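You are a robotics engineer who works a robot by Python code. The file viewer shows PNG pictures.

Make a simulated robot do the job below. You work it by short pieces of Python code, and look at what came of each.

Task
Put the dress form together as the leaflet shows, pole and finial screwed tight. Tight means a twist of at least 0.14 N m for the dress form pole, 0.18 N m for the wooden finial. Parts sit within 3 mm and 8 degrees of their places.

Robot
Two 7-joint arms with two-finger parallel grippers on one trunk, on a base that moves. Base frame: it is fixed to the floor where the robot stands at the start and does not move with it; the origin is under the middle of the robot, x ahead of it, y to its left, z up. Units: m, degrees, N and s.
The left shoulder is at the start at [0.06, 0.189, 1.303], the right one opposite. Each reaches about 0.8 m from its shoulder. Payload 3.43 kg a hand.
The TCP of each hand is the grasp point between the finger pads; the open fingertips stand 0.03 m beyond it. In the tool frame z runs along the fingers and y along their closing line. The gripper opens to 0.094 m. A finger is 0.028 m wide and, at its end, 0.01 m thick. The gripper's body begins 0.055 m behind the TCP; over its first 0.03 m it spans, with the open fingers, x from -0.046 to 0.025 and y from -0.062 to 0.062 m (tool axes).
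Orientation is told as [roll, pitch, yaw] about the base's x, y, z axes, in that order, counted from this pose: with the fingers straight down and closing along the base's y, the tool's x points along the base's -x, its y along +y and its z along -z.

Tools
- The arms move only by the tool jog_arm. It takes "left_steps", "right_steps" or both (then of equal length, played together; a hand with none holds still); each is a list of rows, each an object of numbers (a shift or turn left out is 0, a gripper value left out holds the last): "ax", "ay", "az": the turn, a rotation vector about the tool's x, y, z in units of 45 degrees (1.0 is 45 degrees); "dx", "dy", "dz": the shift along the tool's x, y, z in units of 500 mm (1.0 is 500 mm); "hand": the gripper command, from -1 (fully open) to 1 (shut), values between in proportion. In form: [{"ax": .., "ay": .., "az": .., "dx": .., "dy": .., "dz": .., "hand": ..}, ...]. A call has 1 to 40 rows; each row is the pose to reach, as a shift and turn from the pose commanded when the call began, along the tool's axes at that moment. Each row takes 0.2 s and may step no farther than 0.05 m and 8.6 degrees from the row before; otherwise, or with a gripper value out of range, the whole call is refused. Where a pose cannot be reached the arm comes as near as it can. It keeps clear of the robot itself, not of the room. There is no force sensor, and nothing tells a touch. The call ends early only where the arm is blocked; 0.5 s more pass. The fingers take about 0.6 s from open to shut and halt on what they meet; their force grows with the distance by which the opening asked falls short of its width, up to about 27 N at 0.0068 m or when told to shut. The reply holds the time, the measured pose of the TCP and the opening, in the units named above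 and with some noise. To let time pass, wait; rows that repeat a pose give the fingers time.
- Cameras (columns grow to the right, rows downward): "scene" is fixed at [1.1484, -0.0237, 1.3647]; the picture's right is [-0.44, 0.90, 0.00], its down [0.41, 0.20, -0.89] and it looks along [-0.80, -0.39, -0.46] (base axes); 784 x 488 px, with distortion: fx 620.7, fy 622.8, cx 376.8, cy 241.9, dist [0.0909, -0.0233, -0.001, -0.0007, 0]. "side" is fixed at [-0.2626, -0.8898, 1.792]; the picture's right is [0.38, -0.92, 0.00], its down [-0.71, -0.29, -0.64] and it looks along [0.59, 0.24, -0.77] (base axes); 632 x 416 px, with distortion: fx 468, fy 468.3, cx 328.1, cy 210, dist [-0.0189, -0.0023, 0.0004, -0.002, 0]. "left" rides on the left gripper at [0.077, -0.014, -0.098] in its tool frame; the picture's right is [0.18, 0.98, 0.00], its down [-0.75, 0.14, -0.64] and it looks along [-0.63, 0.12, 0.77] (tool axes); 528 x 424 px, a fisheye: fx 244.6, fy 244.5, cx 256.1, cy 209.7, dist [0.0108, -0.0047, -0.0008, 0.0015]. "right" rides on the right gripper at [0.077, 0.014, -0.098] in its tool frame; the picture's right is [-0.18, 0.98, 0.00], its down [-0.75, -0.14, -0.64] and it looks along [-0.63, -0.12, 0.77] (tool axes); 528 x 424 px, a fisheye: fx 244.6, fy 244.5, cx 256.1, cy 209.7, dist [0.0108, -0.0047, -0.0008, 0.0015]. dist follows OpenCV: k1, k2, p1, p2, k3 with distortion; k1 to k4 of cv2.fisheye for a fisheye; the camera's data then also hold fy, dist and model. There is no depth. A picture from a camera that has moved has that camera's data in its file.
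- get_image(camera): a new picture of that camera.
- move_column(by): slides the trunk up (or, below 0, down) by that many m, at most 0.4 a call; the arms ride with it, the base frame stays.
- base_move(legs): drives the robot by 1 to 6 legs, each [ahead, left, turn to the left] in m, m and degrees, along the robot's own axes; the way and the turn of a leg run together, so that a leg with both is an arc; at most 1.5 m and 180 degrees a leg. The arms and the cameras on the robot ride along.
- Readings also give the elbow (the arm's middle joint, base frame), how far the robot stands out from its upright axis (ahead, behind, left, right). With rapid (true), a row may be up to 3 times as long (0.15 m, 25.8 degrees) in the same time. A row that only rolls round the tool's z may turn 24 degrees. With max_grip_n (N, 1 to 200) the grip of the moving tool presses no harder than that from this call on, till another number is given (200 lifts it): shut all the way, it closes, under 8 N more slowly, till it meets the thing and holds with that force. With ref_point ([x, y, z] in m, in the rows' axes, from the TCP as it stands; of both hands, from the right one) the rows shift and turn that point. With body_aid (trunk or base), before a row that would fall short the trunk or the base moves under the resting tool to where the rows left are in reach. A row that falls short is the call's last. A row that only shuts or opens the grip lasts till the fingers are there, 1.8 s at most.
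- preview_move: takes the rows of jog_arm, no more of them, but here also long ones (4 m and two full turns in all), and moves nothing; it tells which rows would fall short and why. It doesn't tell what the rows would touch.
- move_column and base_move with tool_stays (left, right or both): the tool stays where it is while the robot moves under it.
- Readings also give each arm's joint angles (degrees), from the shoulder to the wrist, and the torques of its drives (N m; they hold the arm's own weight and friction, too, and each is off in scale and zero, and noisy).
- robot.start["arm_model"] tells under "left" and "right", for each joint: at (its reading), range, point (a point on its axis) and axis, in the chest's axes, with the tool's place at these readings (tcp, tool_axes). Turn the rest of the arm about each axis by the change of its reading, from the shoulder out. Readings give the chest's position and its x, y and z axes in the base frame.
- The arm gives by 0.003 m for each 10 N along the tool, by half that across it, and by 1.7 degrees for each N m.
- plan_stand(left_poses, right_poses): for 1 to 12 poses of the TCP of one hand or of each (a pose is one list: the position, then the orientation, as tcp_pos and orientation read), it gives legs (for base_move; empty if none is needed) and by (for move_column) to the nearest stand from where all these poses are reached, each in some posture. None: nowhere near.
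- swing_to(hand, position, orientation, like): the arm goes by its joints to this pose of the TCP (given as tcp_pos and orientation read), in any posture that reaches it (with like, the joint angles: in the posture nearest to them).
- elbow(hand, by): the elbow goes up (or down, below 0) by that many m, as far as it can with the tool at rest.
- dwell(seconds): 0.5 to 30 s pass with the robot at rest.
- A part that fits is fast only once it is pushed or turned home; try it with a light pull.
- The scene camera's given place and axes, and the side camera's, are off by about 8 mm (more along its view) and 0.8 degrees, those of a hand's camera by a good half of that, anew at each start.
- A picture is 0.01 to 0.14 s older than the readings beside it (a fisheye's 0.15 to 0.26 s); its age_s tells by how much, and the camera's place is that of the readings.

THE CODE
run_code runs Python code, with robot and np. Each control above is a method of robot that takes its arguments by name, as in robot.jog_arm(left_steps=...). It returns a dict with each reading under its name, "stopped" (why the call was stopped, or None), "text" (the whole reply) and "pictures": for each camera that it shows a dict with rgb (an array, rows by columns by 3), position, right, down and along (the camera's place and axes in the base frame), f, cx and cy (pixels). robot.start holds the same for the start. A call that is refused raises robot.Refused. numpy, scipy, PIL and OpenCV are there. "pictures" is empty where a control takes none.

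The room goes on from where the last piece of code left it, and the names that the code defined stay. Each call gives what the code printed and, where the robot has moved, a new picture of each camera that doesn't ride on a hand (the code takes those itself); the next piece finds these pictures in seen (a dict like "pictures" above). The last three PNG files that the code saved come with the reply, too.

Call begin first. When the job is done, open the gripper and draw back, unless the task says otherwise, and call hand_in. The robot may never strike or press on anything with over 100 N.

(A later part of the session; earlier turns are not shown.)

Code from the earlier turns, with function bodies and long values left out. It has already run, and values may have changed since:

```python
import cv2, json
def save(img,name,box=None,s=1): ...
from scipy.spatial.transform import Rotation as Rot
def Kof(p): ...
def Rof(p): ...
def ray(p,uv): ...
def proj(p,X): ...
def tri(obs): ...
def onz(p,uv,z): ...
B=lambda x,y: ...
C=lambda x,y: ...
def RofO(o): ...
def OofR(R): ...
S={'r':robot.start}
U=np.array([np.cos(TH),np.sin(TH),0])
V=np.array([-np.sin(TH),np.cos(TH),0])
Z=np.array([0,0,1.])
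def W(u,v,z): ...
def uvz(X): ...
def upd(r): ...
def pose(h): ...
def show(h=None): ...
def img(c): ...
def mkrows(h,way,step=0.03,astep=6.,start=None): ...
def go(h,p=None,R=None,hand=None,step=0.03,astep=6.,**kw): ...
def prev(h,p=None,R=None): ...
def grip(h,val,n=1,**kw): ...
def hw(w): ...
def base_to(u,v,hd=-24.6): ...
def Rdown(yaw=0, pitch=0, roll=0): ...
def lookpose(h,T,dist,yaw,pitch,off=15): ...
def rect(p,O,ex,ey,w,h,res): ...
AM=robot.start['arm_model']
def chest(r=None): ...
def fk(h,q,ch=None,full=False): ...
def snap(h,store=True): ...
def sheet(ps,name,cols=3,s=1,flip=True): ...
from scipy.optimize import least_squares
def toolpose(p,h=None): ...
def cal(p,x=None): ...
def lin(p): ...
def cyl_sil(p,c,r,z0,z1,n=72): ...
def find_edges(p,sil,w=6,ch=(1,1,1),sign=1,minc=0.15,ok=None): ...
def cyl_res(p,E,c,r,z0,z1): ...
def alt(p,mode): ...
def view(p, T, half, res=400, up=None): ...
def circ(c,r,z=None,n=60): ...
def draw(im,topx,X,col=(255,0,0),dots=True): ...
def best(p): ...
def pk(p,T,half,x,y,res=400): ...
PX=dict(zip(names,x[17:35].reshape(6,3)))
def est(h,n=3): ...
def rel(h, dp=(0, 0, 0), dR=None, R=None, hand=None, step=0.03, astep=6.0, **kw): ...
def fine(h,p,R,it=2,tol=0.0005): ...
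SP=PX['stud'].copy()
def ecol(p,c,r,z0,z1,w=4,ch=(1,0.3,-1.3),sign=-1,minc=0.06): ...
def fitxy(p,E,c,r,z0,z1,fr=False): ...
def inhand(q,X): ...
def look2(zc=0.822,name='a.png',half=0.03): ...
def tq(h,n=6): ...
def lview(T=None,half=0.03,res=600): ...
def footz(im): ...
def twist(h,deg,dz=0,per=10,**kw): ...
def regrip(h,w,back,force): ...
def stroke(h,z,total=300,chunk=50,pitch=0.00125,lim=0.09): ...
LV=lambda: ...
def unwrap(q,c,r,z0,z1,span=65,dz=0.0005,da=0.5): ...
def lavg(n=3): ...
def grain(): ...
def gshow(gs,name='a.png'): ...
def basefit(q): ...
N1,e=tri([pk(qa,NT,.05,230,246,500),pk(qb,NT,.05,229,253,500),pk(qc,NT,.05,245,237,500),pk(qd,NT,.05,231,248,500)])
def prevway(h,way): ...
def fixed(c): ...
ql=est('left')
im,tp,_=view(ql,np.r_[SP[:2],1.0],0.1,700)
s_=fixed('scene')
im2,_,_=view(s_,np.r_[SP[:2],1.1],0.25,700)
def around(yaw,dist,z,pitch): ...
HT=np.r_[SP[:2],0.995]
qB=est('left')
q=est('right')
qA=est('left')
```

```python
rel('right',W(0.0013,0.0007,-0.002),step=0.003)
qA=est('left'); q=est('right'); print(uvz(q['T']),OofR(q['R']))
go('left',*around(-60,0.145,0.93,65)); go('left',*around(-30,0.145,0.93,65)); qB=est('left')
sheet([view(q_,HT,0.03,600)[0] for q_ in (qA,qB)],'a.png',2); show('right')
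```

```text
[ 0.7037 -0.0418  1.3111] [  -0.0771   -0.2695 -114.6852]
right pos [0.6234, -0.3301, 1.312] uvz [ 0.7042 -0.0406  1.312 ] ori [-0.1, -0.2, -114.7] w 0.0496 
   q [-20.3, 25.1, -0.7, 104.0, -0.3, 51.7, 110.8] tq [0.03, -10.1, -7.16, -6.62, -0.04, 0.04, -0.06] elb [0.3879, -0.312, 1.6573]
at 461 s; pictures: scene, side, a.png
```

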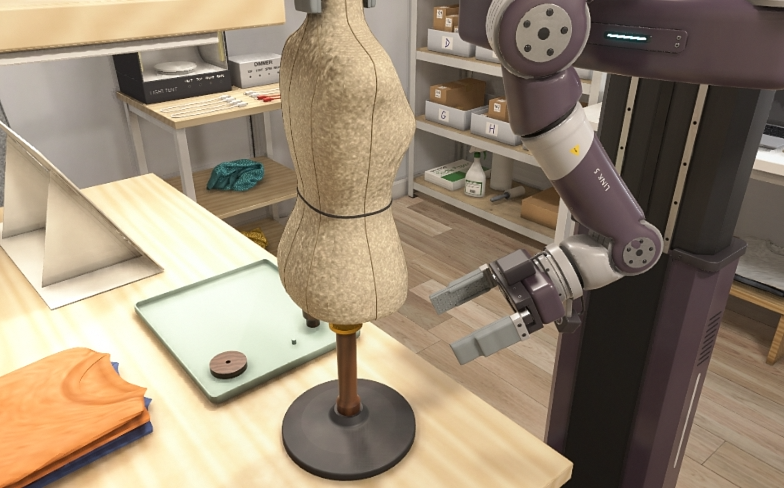

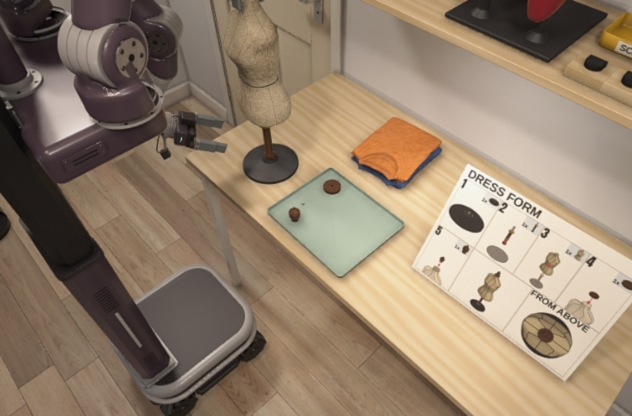

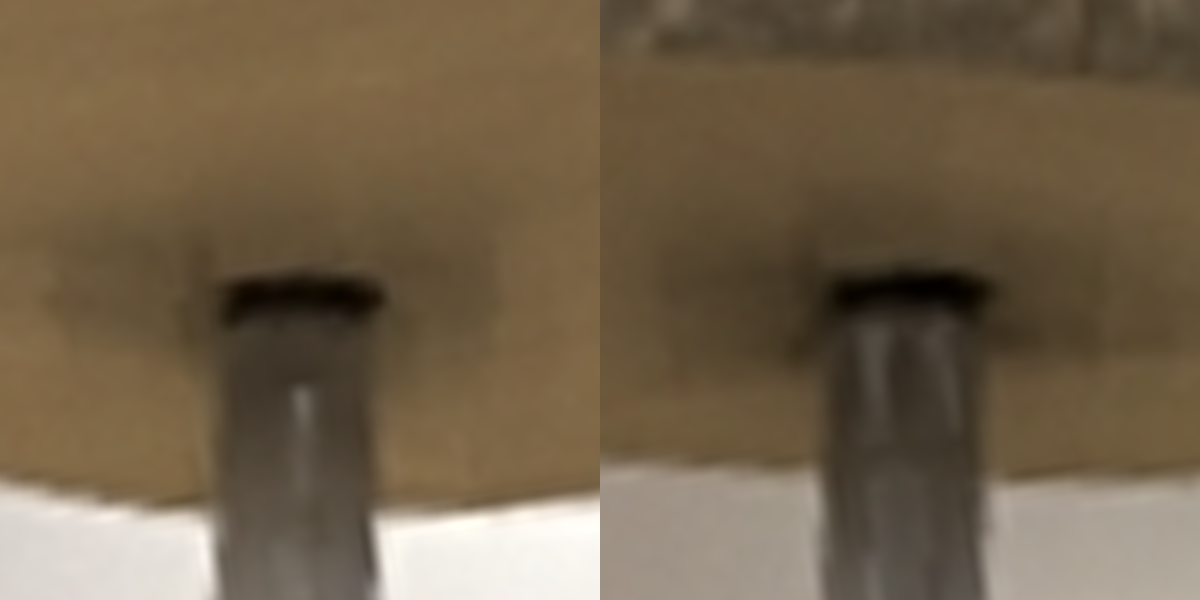

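```python
QL=qB; tb=tq('right',4); ims=[]
for k,dz in enumerate((0.004,0.004,0.006,0.01,0.01,0.01,0.005,0.002,0.002)):
    rel('right',W(0.0002 if k==0 else 0,0.0002 if k==0 else 0,-dz),step=0.002); t=tq('right',3)-tb; r=S['r']
    print(k,np.round(t,2),uvz(np.array(r['right_tcp_pos'])),r['right_orientation']); ims.append(lview(np.r_[SP[:2],0.965],0.045,400))
    if t[1]>2.2: break
sheet(ims,'a.png',3)
```

```text
0 [ 0.   -0.08 -0.    0.07 -0.    0.    0.01] [ 0.7036 -0.0411  1.3072] [-0.1, -0.2, -114.7]
1 [-0.01 -0.07  0.05  0.18  0.01  0.04  0.  ] [ 0.704  -0.0409  1.303 ] [0.0, -0.2, -114.7]
2 [ 0.02 -0.08 -0.01  0.21  0.    0.02  0.  ] [ 0.7055 -0.0415  1.2966] [-0.1, -0.2, -114.7]
3 [ 0.03 -0.29  0.01  0.26  0.04  0.01 -0.02] [ 0.7044 -0.0403  1.2888] [-0.1, -0.2, -114.7]
4 [-0.12 -0.15  0.19  0.85  0.15  0.18 -0.  ] [ 0.7042 -0.0418  1.277 ] [0.1, 0.0, -114.6]
5 [-0.12 -0.29  0.15  0.94  0.1   0.2   0.01] [ 0.7039 -0.0412  1.2674] [0.0, 0.1, -114.5]
6 [-0.12 -0.43  0.04  0.88  0.14  0.16  0.  ] [ 0.7038 -0.0411  1.2624] [-0.1, 0.0, -114.5]
7 [-0.02 -0.25  0.11  0.89  0.04  0.15  0.  ] [ 0.7042 -0.0405  1.2619] [-0.2, 0.1, -114.6]
8 [-0.29  1.52  1.68  2.55  0.15  0.17  0.05] [ 0.7039 -0.0406  1.2606] [0.0, 0.2, -114.5]
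at 485 s; pictures: scene, side, a.png
```

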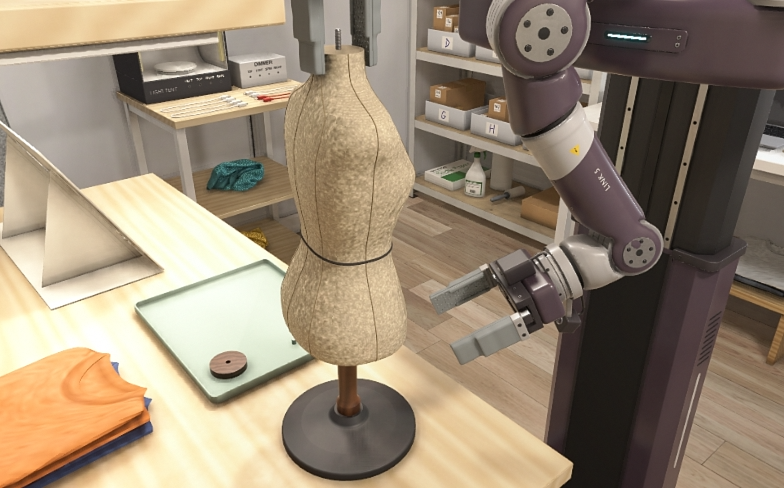

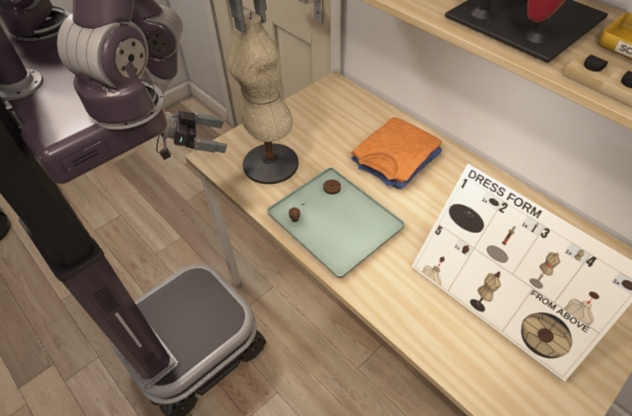

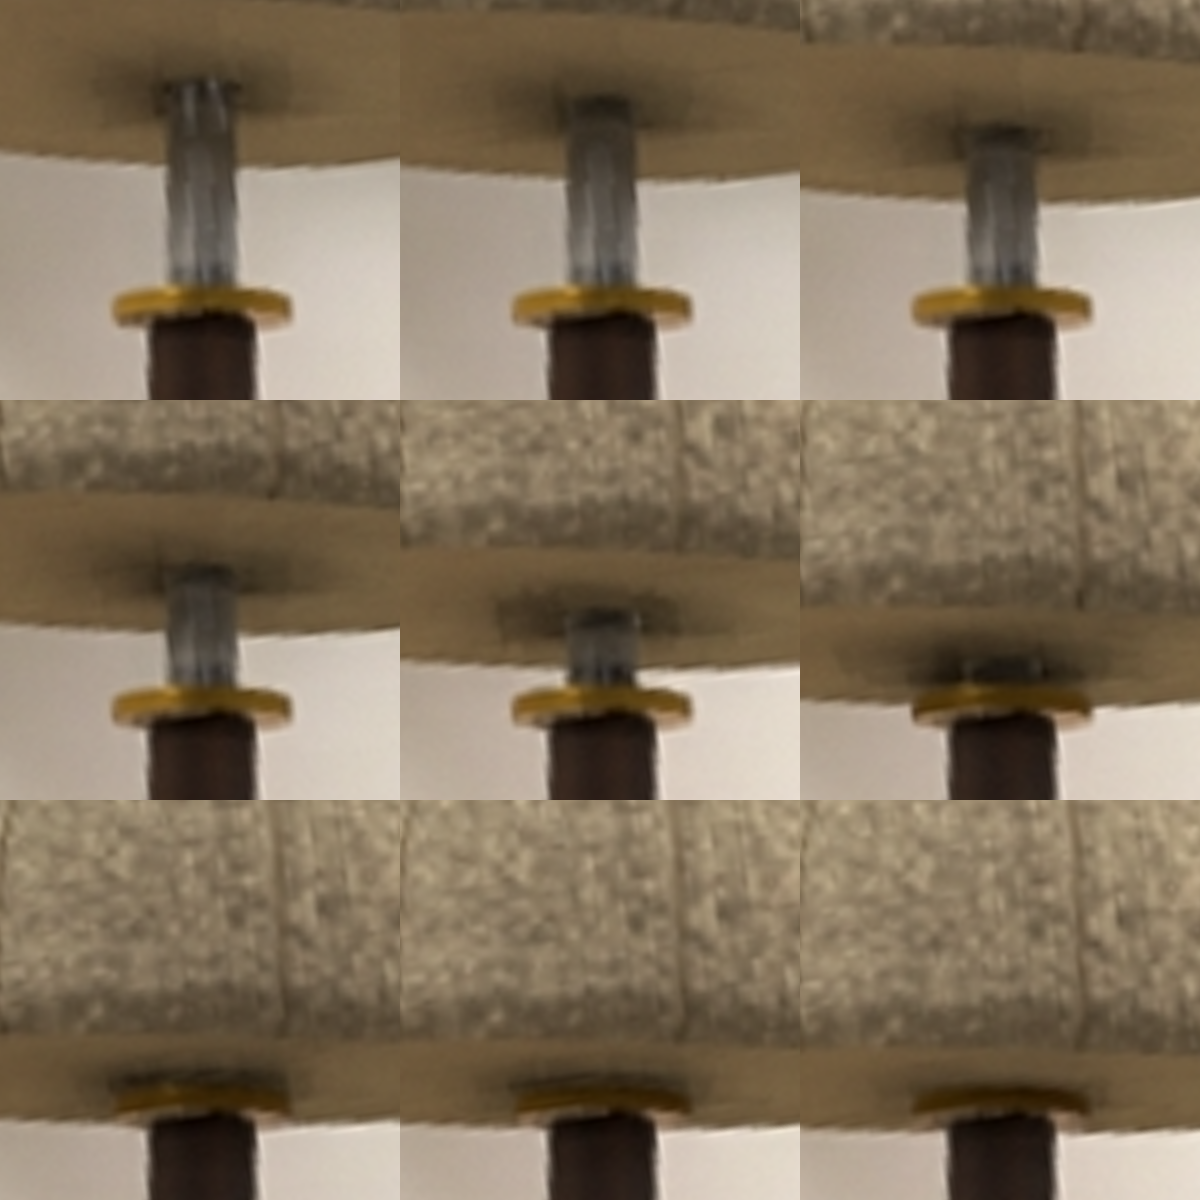

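```python
rel('right',(0,0,-0.003),step=0.001); print(np.round(tq('right',3)-tb,2),S['r']['right_tcp_pos'])
i1=lview(np.r_[SP[:2],0.945],0.03,500)
rel('right',(0,0,0.003),step=0.001)
grip('right',hw(0.085),4)
rel('right',(0,0,0.055),step=0.015)
i2=lview(np.r_[SP[:2],0.945],0.03,500)
qn1=est('right'); go('right',np.r_[SP[:2],1.315],Rdown(0),astep=8); qn2=est('right')
NT2=np.r_[SP[:2],1.2475]
sheet([i1,i2,view(qn1,NT2,0.04,500)[0],view(qn2,NT2,0.04,500)[0],view(fixed('scene'),NT2,0.04,500)[0]],'a.png',3); show()
```

```text
[-0.25  3.87  3.15  3.78  0.08  0.03  0.01] [0.6232, -0.33, 1.2615]
left pos [0.5371, -0.2162, 0.9303] uvz [0.5784 0.027  0.9303] ori [0.7, -65.0, -55.1] w 0.094 
   q [-41.6, 86.6, 48.4, 80.5, 10.6, -100.0, 6.4] tq [-0.19, -10.71, -1.96, 1.15, 0.15, -0.96, -0.01] elb [0.4812, -0.1808, 1.2554]
right pos [0.6228, -0.3301, 1.3153] uvz [ 0.7037 -0.0409  1.3153] ori [-0.2, -0.1, -24.5] w 0.0844 
   q [-20.3, 23.3, 1.6, 102.7, -0.5, 52.1, 20.8] tq [0.05, -8.62, -6.32, -5.74, -0.06, 0.05, -0.06] elb [0.3829, -0.3141, 1.6594]
t 496.5 base [0.249, -0.1036, -24.2] chest [0.2489, -0.1051, 1.3851] trunk [-0.957, 0.033] out [0.484, 0.243, 0.281, 0.273]
at 497 s; pictures: scene, side, a.png
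```

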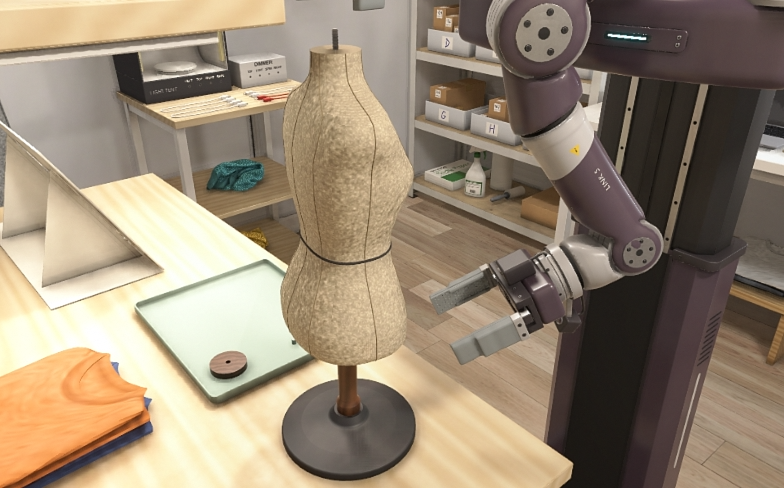

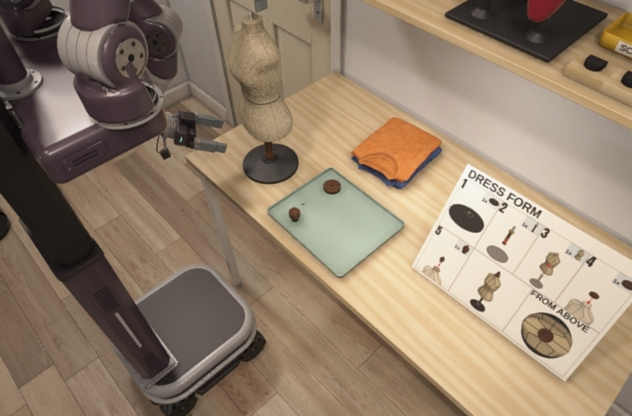

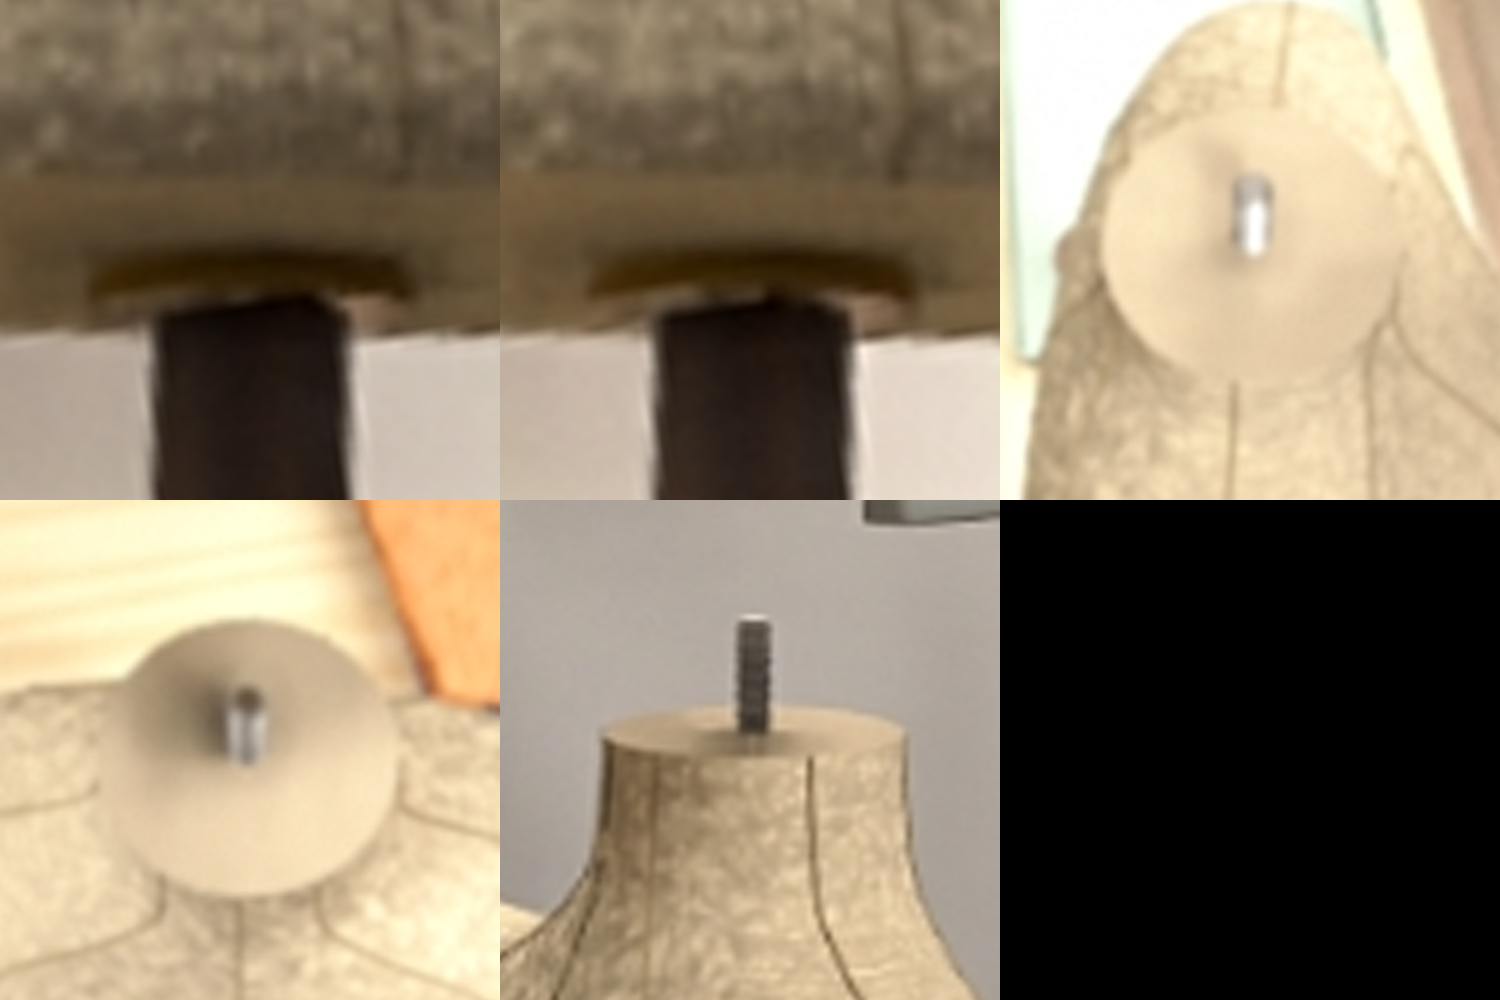

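```python
def ik(h,p,R,ch=None,n=25,seed=0):
    rg=np.array(AM[h]['range']); rs=np.random.RandomState(seed); out=[]
    for i in range(n):
        q0=rg[:,0]+rs.rand(7)*(rg[:,1]-rg[:,0])
        def f(q):
            a,b=fk(h,q,ch); return np.r_[(a-p)*1000,np.degrees(Rot.from_matrix(b@R.T).as_rotvec())*3,0.003*(q-rg.mean(1))]
        s=least_squares(f,q0,bounds=(rg[:,0]+2,rg[:,1]-2),max_nfev=60)
        if np.linalg.norm(s.fun[:6])<1 and not any(np.abs(s.x-o).max()<10 for o in out): out.append(s.x)
    return out
for pit in (90,80):
  for pos in (W(0.704,0.02,1.19),W(0.704,0.12,1.19)):
    print(pit,uvz(pos),[np.round(s) for s in ik('left',pos,Rdown(-90,pit,180),n=10)])
s_=fixed('scene')
for uv in [(212,402),(136,304),(359,330),(264,260)]: print(uvz(onz(s_,uv,0.794)))
print(tri([pk(qn1,NT2,.04,251,246,500),pk(qn2,NT2,.04,247,257,500),pk(s_,NT2,.04,254,232,500)]))
print(tri([pk(qn1,NT2,.04,252,183,500),pk(qn2,NT2,.04,247,196,500),pk(s_,NT2,.04,254,117,500)]))
```

```text
Traceback (most recent call last):
  File "code42", line 13, in <module>
    print(pit,uvz(pos),[np.round(s) for s in ik('left',pos,Rdown(-90,pit,180),n=10)])
                                             ~~^^^^^^^^^^^^^^^^^^^^^^^^^^^^^^^^^^^^
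  File "code42", line 8, in ik
    s=least_squares(f,q0,bounds=(rg[:,0]+2,rg[:,1]-2),max_nfev=60)
ValueError: Initial guess is outside of provided bounds
at 497 s; pictures: none, as the robot has not moved
```

```python
def ik(h,p,R,ch=None,n=25,seed=0):
    rg=np.array(AM[h]['range']); rs=np.random.RandomState(seed); out=[]
    for i in range(n):
        q0=rg[:,0]+3+rs.rand(7)*(rg[:,1]-rg[:,0]-6)
        def f(q):
            a,b=fk(h,q,ch); return np.r_[(a-p)*1000,np.degrees(Rot.from_matrix(b@R.T).as_rotvec())*3,0.003*(q-rg.mean(1))]
        s=least_squares(f,q0,bounds=(rg[:,0]+2,rg[:,1]-2),max_nfev=40)
        if np.linalg.norm(s.fun[:6])<1 and not any(np.abs(s.x-o).max()<25 for o in out): out.append(s.x)
    return out
for pit in (90,75):
  for pos in (W(0.704,0.02,1.19),W(0.704,0.12,1.19)):
    print(pit,uvz(pos),[np.round(s) for s in ik('left',pos,Rdown(-90,pit,180),n=10)])
s_=fixed('scene')
for uv in [(212,402),(136,304),(359,330),(264,260)]: print(uvz(onz(s_,uv,0.794)))
print(tri([pk(qn1,NT2,.04,251,246,500),pk(qn2,NT2,.04,247,257,500),pk(s_,NT2,.04,254,232,500)]))
print(tri([pk(qn1,NT2,.04,252,183,500),pk(qn2,NT2,.04,247,196,500),pk(s_,NT2,.04,254,117,500)]))
```

```text
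90 [0.704 0.02  1.19 ] [array([   4.,   51.,   40.,   76.,  -94.,  -91., -167.]), array([   4.,   37.,   77.,   41.,  -94.,  -92., -154.])]
90 [0.704 0.12  1.19 ] [array([  18.,   60.,   24.,   82., -108.,  -94., -167.]), array([  18.,   45.,   58.,   54., -107.,  -97., -158.])]
75 [0.704 0.02  1.19 ] [array([   3.,   47.,   30.,   90.,  -97.,  -76., -166.]), array([   3.,   33.,   58.,   68.,  -98.,  -77., -158.])]
75 [0.704 0.12  1.19 ] [array([  17.,   54.,   18.,   93., -111.,  -80., -165.]), array([  17.,   35.,   58.,   62., -112.,  -84., -156.])]
[ 0.8249 -0.184   0.794 ]
[ 0.8156 -0.4848  0.794 ]
[ 0.5775 -0.1883  0.794 ]
[ 0.5778 -0.4824  0.794 ]
(array([ 0.6215, -0.3322,  1.2498]), [[-1.1, 0.1], [-0.2, 1.6], [0.4, 0.6]])
(array([ 0.6215, -0.3328,  1.269 ]), [[-0.6, -1.1], [-0.8, 0.5], [-0.1, -0.2]])
at 497 s; pictures: none, as the robot has not moved
```

```python
go('left',W(0.58,0.15,0.98),Rdown(-55,65))
go('left',W(0.68,0.19,1.17),Rdown(-90,85)); show('left')
twist('left',180,per=12); show('left')
CP=PX['cap'].copy()
go('right',W(0.68,-0.26,1.32),Rdown(0),hand=hw(0.068))
go('right',W(0.74,-0.27,1.15),Rdown(0))
upd(robot.move_column(by=-0.11))
go('right',np.r_[CP[:2],0.86]-0.003*V,Rdown(0),step=0.02)
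q=fine('right',np.r_[CP[:2],0.85],Rdown(0),it=1); show()
def capfit(q,c=None,z0=0.7835,z1=0.7935):
    c=CP if c is None else c
    E=find_edges(q,cyl_sil(q,c,0.025,z0,z1),w=5,ch=(0,1,0.5),sign=1,minc=0.12); return fitxy(q,E,c,0.025,z0,z1,True)
c,r,e,n=capfit(q); print(c,r,e,n,inhand(q,np.r_[c,0.7935]))
im,tp,_=view(q,CP,0.06,700); draw(im,tp,circ(c,r,0.7935)); save(im,'a.png')
```

```text
left pos [0.699, -0.1088, 1.1685] uvz [0.6808 0.1921 1.1685] ori [-2.5, -84.9, -112.3] w 0.094 
   q [29.1, 62.9, 20.4, 82.5, -119.7, -91.9, 12.5] tq [0.03, -14.69, -7.71, -1.89, 0.3, -1.01, -0.03] elb [0.6799, 0.0707, 1.4436]
left pos [0.6988, -0.1103, 1.168] uvz [0.6813 0.1906 1.168 ] ori [-0.5, 84.9, 64.7] w 0.094 
   q [28.8, 54.7, 37.9, 69.5, -119.5, -93.8, -164.5] tq [0.35, -14.39, -8.31, -2.1, 0.23, -1.06, 0.08] elb [0.667, 0.0677, 1.4368]
  fine err mm [ 0.5  5.8 -7.4] deg [-0.01 -0.17 -0.1 ]
  fine err mm [-0.4 -0.8 -1.2] deg [0.32 0.18 0.41]
left pos [0.6994, -0.1104, 1.0588] uvz [0.6819 0.1908 1.0588] ori [2.5, 84.9, 67.7] w 0.094 
   q [28.8, 55.0, 38.1, 69.0, -119.5, -93.8, -164.3] tq [0.41, -15.11, -7.91, -1.79, 0.29, -1.07, 0.07] elb [0.666, 0.0685, 1.3243]
right pos [0.5985, -0.5458, 0.8515] uvz [ 0.7714 -0.2471  0.8515] ori [-0.4, -0.2, -25.0] w 0.0679 
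   q [9.0, 72.8, 14.7, 71.1, -0.6, 21.1, -7.8] tq [0.08, -12.39, -6.53, -3.5, -0.04, 0.05, -0.06] elb [0.4837, -0.4703, 1.295]
t 516.5 base [0.249, -0.1036, -24.2] chest [0.2512, -0.1057, 1.2769] trunk [-0.847, 0.143] out [0.547, 0.243, 0.423, 0.308]
[ 0.5984 -0.5453] 0.026169051158088992 0.0641216489597273 72 [-0.0002  0.0009  0.0577]
at 517 s; pictures: scene, side, a.png
```

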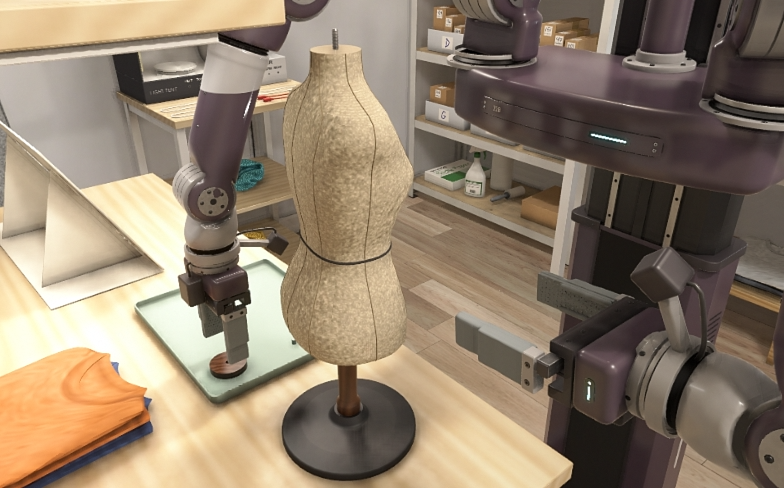

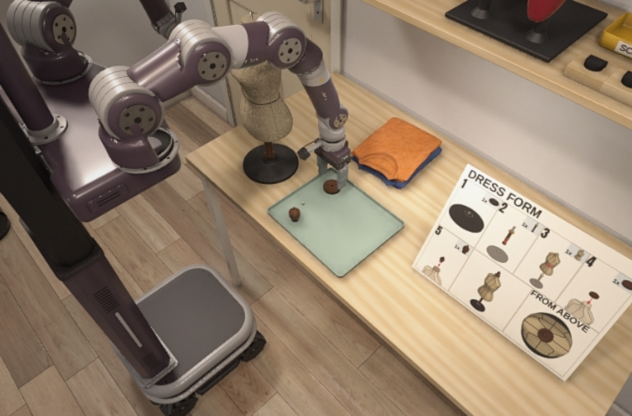

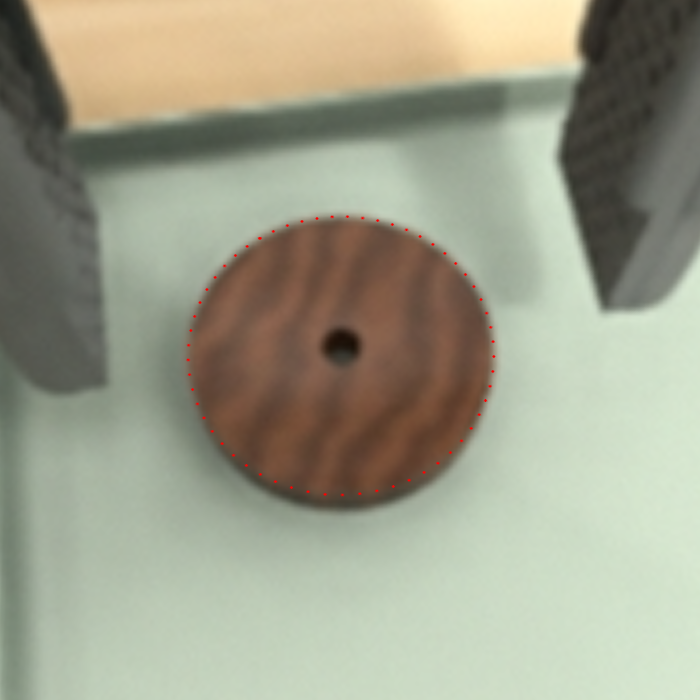

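```python
rel('right',W(0,0.0006,-0.028),step=0.01)
q=est('right'); print(uvz(q['T']),OofR(q['R'])); c,r,e,n=capfit(q,z1=0.7925); ih=inhand(q,np.r_[c,0.7925]); print(c,r,e,n,ih)
tb=tq('right',3)
rel('right',q['R']@np.array([ih[0],ih[1],0])+Z*(0.8155-q['T'][2]),step=0.003)
q=est('right'); print(uvz(q['T']),OofR(q['R']),np.round(tq('right',3)-tb,2)); c,r,e,n=capfit(q,z1=0.7925); ih=inhand(q,np.r_[c,0.7925]); print(c,r,e,n,ih)
grip('right',1,3,max_grip_n=8); show('right')
grip('right',1,2,max_grip_n=18)
q1=est('right'); zcap=q1['T'][2]; print(zcap)
rel('right',(0,0,0.03),step=0.01); q2=est('right'); show('right')
sheet([view(q_,q_['T']-0.023*Z,0.05,600)[0] for q_ in (q,q1,q2)],'a.png',3)
```

```text
[ 0.7687 -0.2467  0.8235] [ -0.3577  -0.2329 -24.9769]
[ 0.5988 -0.5458] 0.026681082802786138 0.10636392449494712 63 [-0.0028 -0.0001  0.031 ]
[ 0.7728 -0.2466  0.8148] [ -0.3528  -0.1407 -25.0311] [-0.05 -0.09 -0.02 -0.12  0.    0.01  0.  ]
[ 0.5981 -0.5459] 0.026617422027668935 0.10454489761036309 61 [ 0.0018 -0.0007  0.0223]
right pos [0.6003, -0.547, 0.8148] uvz [ 0.7735 -0.2475  0.8148] ori [-0.1, -0.1, -25.0] w 0.0503 
   q [8.9, 80.3, 13.4, 64.2, -0.2, 21.8, -8.1] tq [0.04, -12.53, -6.38, -3.5, -0.05, 0.03, -0.05] elb [0.4894, -0.4709, 1.2579]
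0.8145208651390758
right pos [0.5993, -0.547, 0.8468] uvz [ 0.7726 -0.2479  0.8468] ori [-0.2, 0.0, -25.0] w 0.05 
   q [8.8, 74.2, 14.5, 69.1, -0.3, 22.0, -7.9] tq [0.05, -12.56, -6.51, -3.6, -0.03, 0.05, -0.06] elb [0.4866, -0.4722, 1.2897]
at 531 s; pictures: scene, side, a.png
```

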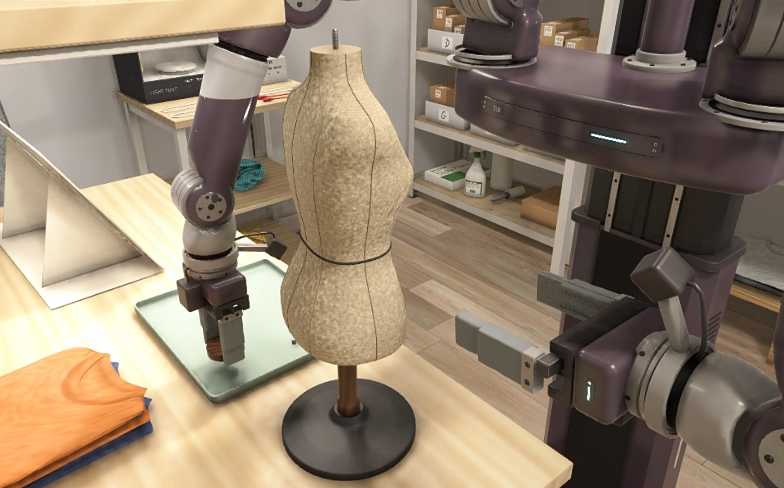

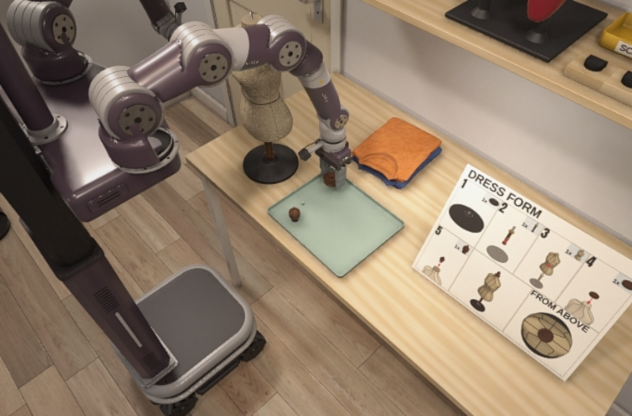

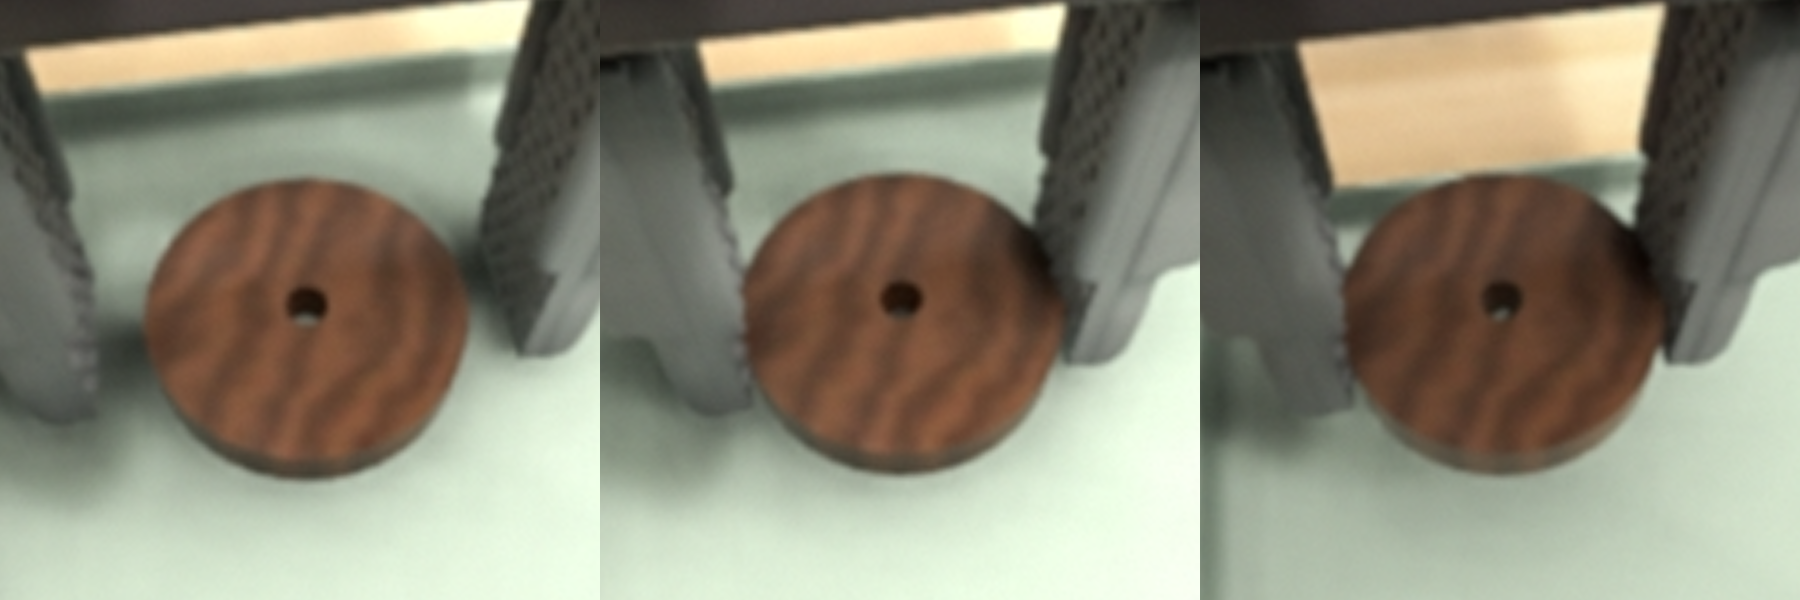

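```python
go('right',W(0.74,-0.27,1.04),Rdown(0))
upd(robot.move_column(by=0.125))
go('right',W(0.68,-0.26,1.32),Rdown(0))
NC=np.array([0.6217,-0.3326,1.249])
go('right',np.r_[NC[:2],1.32]+0.0015*U,Rdown(0),step=0.02)
RL=Rdown(-90,90,180)
go('left',W(0.7036,0.10,1.17),RL,step=0.02); show()
q=fine('right',np.r_[NC[:2],1.309]+0.0015*U,Rdown(0),it=1)
ql=est('left'); s_=fixed('scene')
HT=np.r_[NC[:2],1.27]
sheet([view(q_,HT,0.035,600)[0] for q_ in (q,ql,s_)],'a.png',3); sheet([ql],'b.png',1,2,flip=False)
```

```text
left pos [0.6839, -0.2023, 1.1693] uvz [0.706  0.1008 1.1693] ori [-24.5, 90.0, 40.7] w 0.094 
   q [15.6, 59.3, 38.7, 67.4, -105.6, -93.8, -166.2] tq [0.62, -14.94, -7.62, -1.89, 0.31, -1.01, -0.03] elb [0.6685, 0.0, 1.4256]
right pos [0.6211, -0.3315, 1.3206] uvz [ 0.7027 -0.0429  1.3206] ori [-0.2, -0.1, -25.1] w 0.05 
   q [-20.0, 22.5, 4.6, 102.4, -0.3, 50.3, 20.9] tq [0.05, -8.98, -6.32, -5.39, 0.01, 0.02, -0.06] elb [0.3897, -0.3133, 1.6705]
t 541.7 base [0.249, -0.1036, -24.2] chest [0.2504, -0.1052, 1.3992] trunk [-0.972, 0.018] out [0.499, 0.243, 0.334, 0.272]
  fine err mm [  3.1  -1.4 -10.9] deg [0.17 0.21 0.43]
  fine err mm [-1.3  0.7 -0.4] deg [ 0.21  0.11 -0.08]
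at 547 s; pictures: scene, side, a.png, b.png
```

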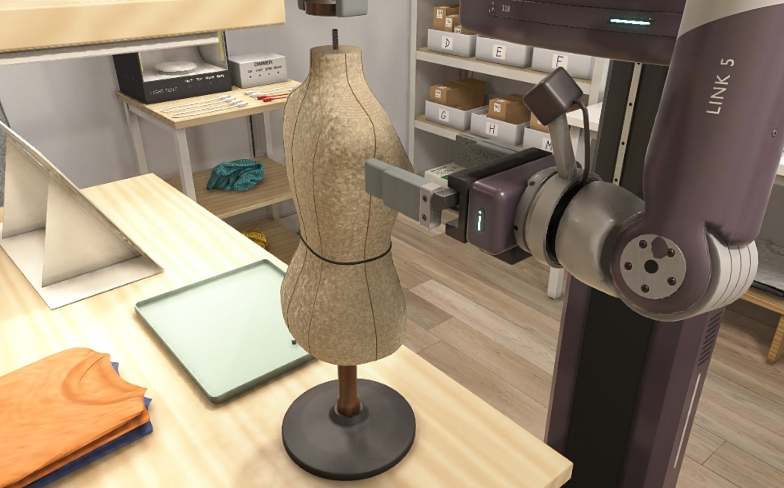

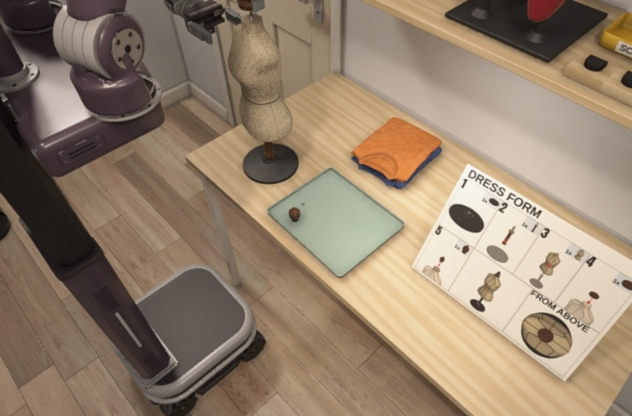

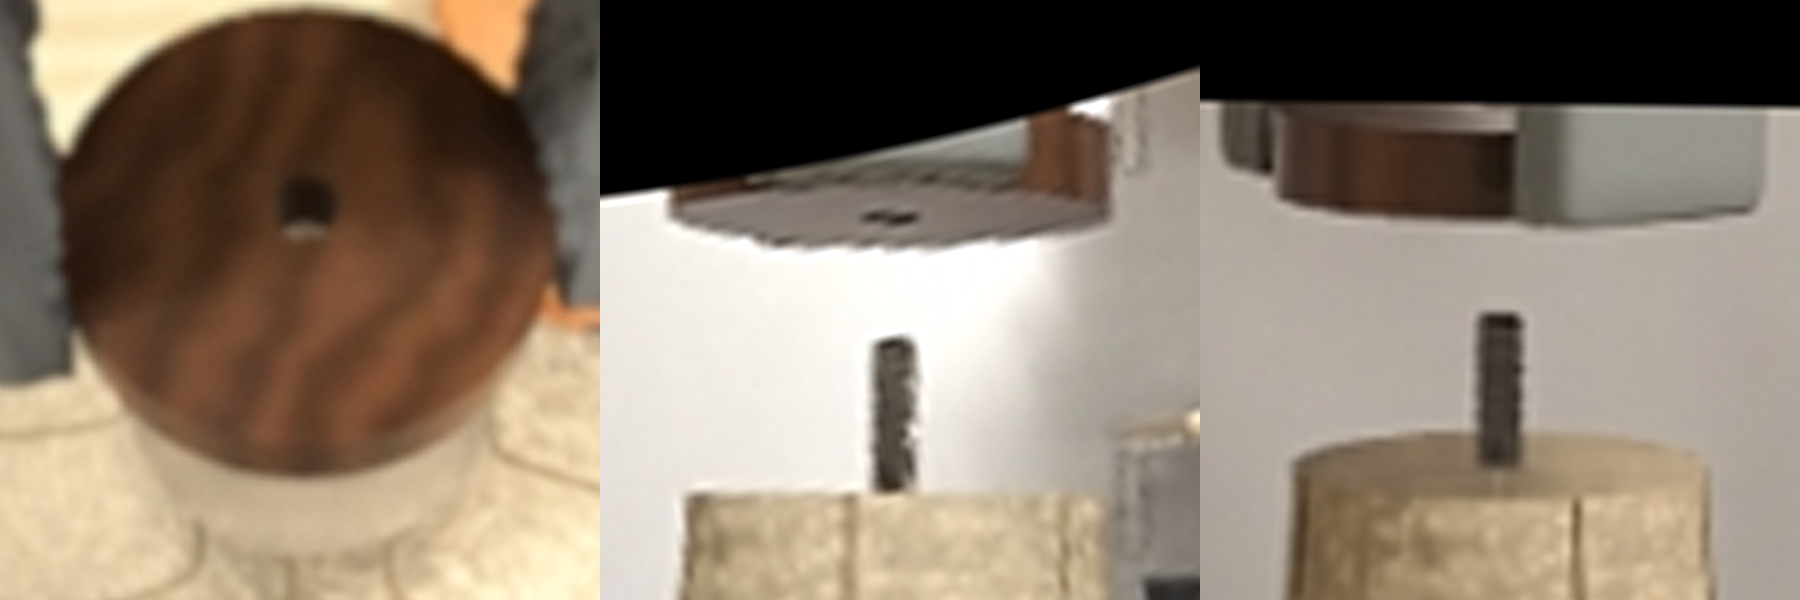

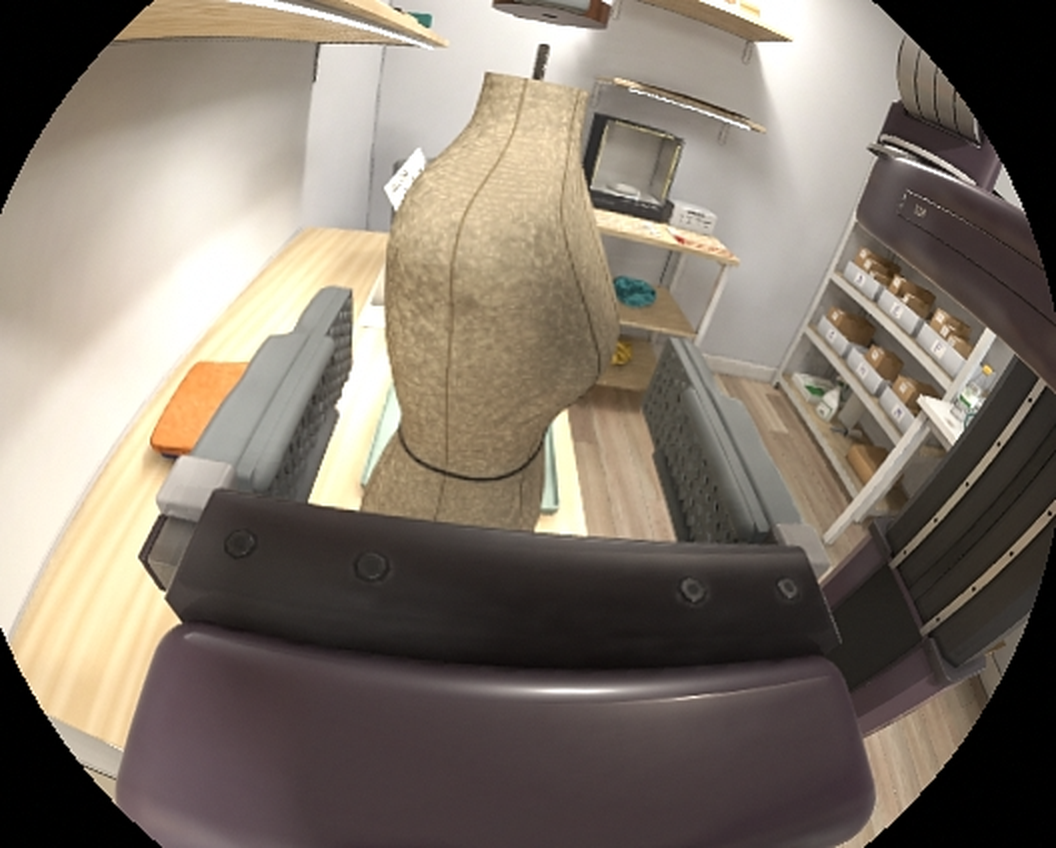

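```python
def look3(T,half=0.035,name='a.png'):
    q=est('right',2); ql=est('left',1); s_=fixed('scene')
    ims=[]
    for q_ in (q,ql,s_):
        i=np.ascontiguousarray((255*(view(q_,T,half,600)[0]/255.)**0.8).astype(np.uint8))
        for k in range(0,600,50): cv2.line(i,(k,0),(k,8 if k%100 else 16),(255,0,0),1); cv2.line(i,(0,k),(8 if k%100 else 16,k),(255,0,0),1)
        ims.append(i)
    sheet(ims,name,3); print(uvz(q['T']),OofR(q['R']),S['r']['right_joint torques']); return q,ql,s_
rel('right',W(0,0,-0.0105),step=0.003)
q,ql,s_=look3(HT)
```

```text
[ 0.7076 -0.043   1.2986] [ -0.1447  -0.1328 -24.5184] [0.04, -9.03, -6.47, -5.44, -0.04, 0.04, -0.05]
at 550 s; pictures: scene, side, a.png
```

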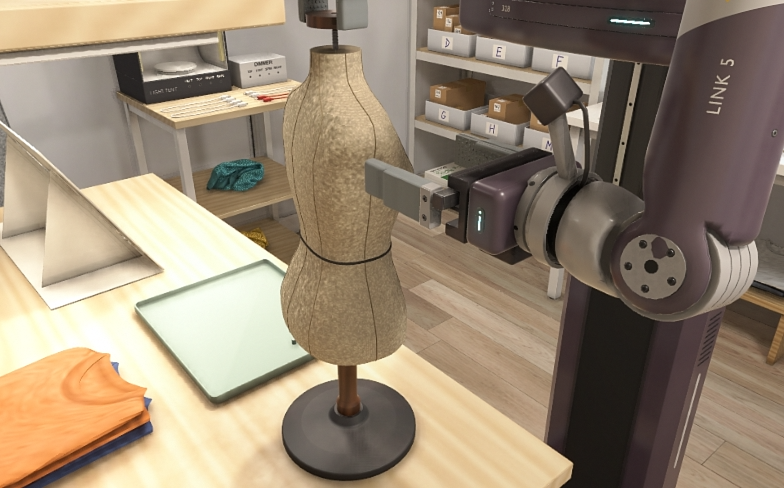

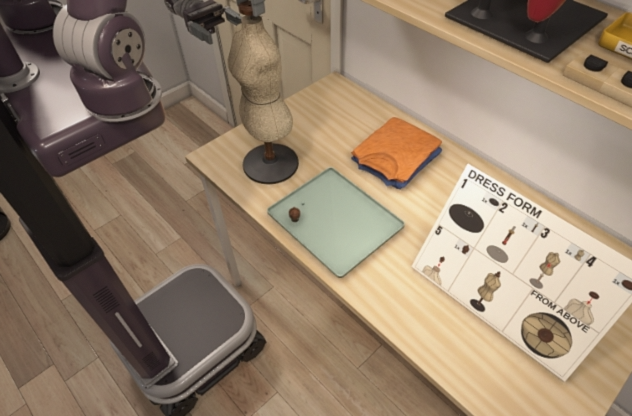

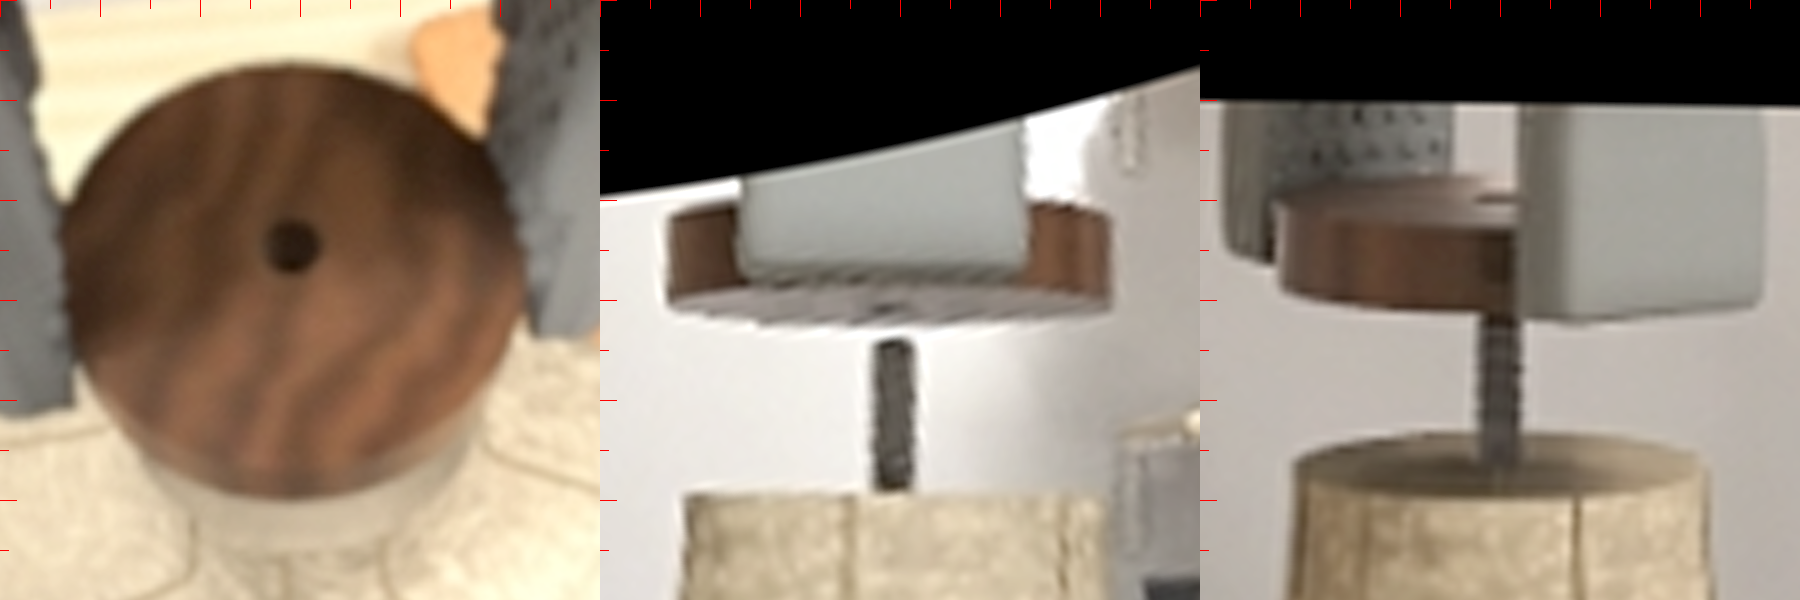

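```python
tb=tq('right',4)
rel('right',W(-0.0004,0,-0.002))
rel('right',W(0,0,-0.0045),step=0.0015); print(np.round(tq('right',4)-tb,2))
q,ql,s_=look3(HT)
```

```text
[-0.05 -0.07  0.03  0.06 -0.01  0.    0.01]
[ 0.7064 -0.0432  1.2934] [ -0.1637  -0.1137 -24.4632] [0.06, -8.99, -6.47, -5.45, -0.04, 0.04, -0.06]
at 557 s; pictures: scene, side, a.png
```

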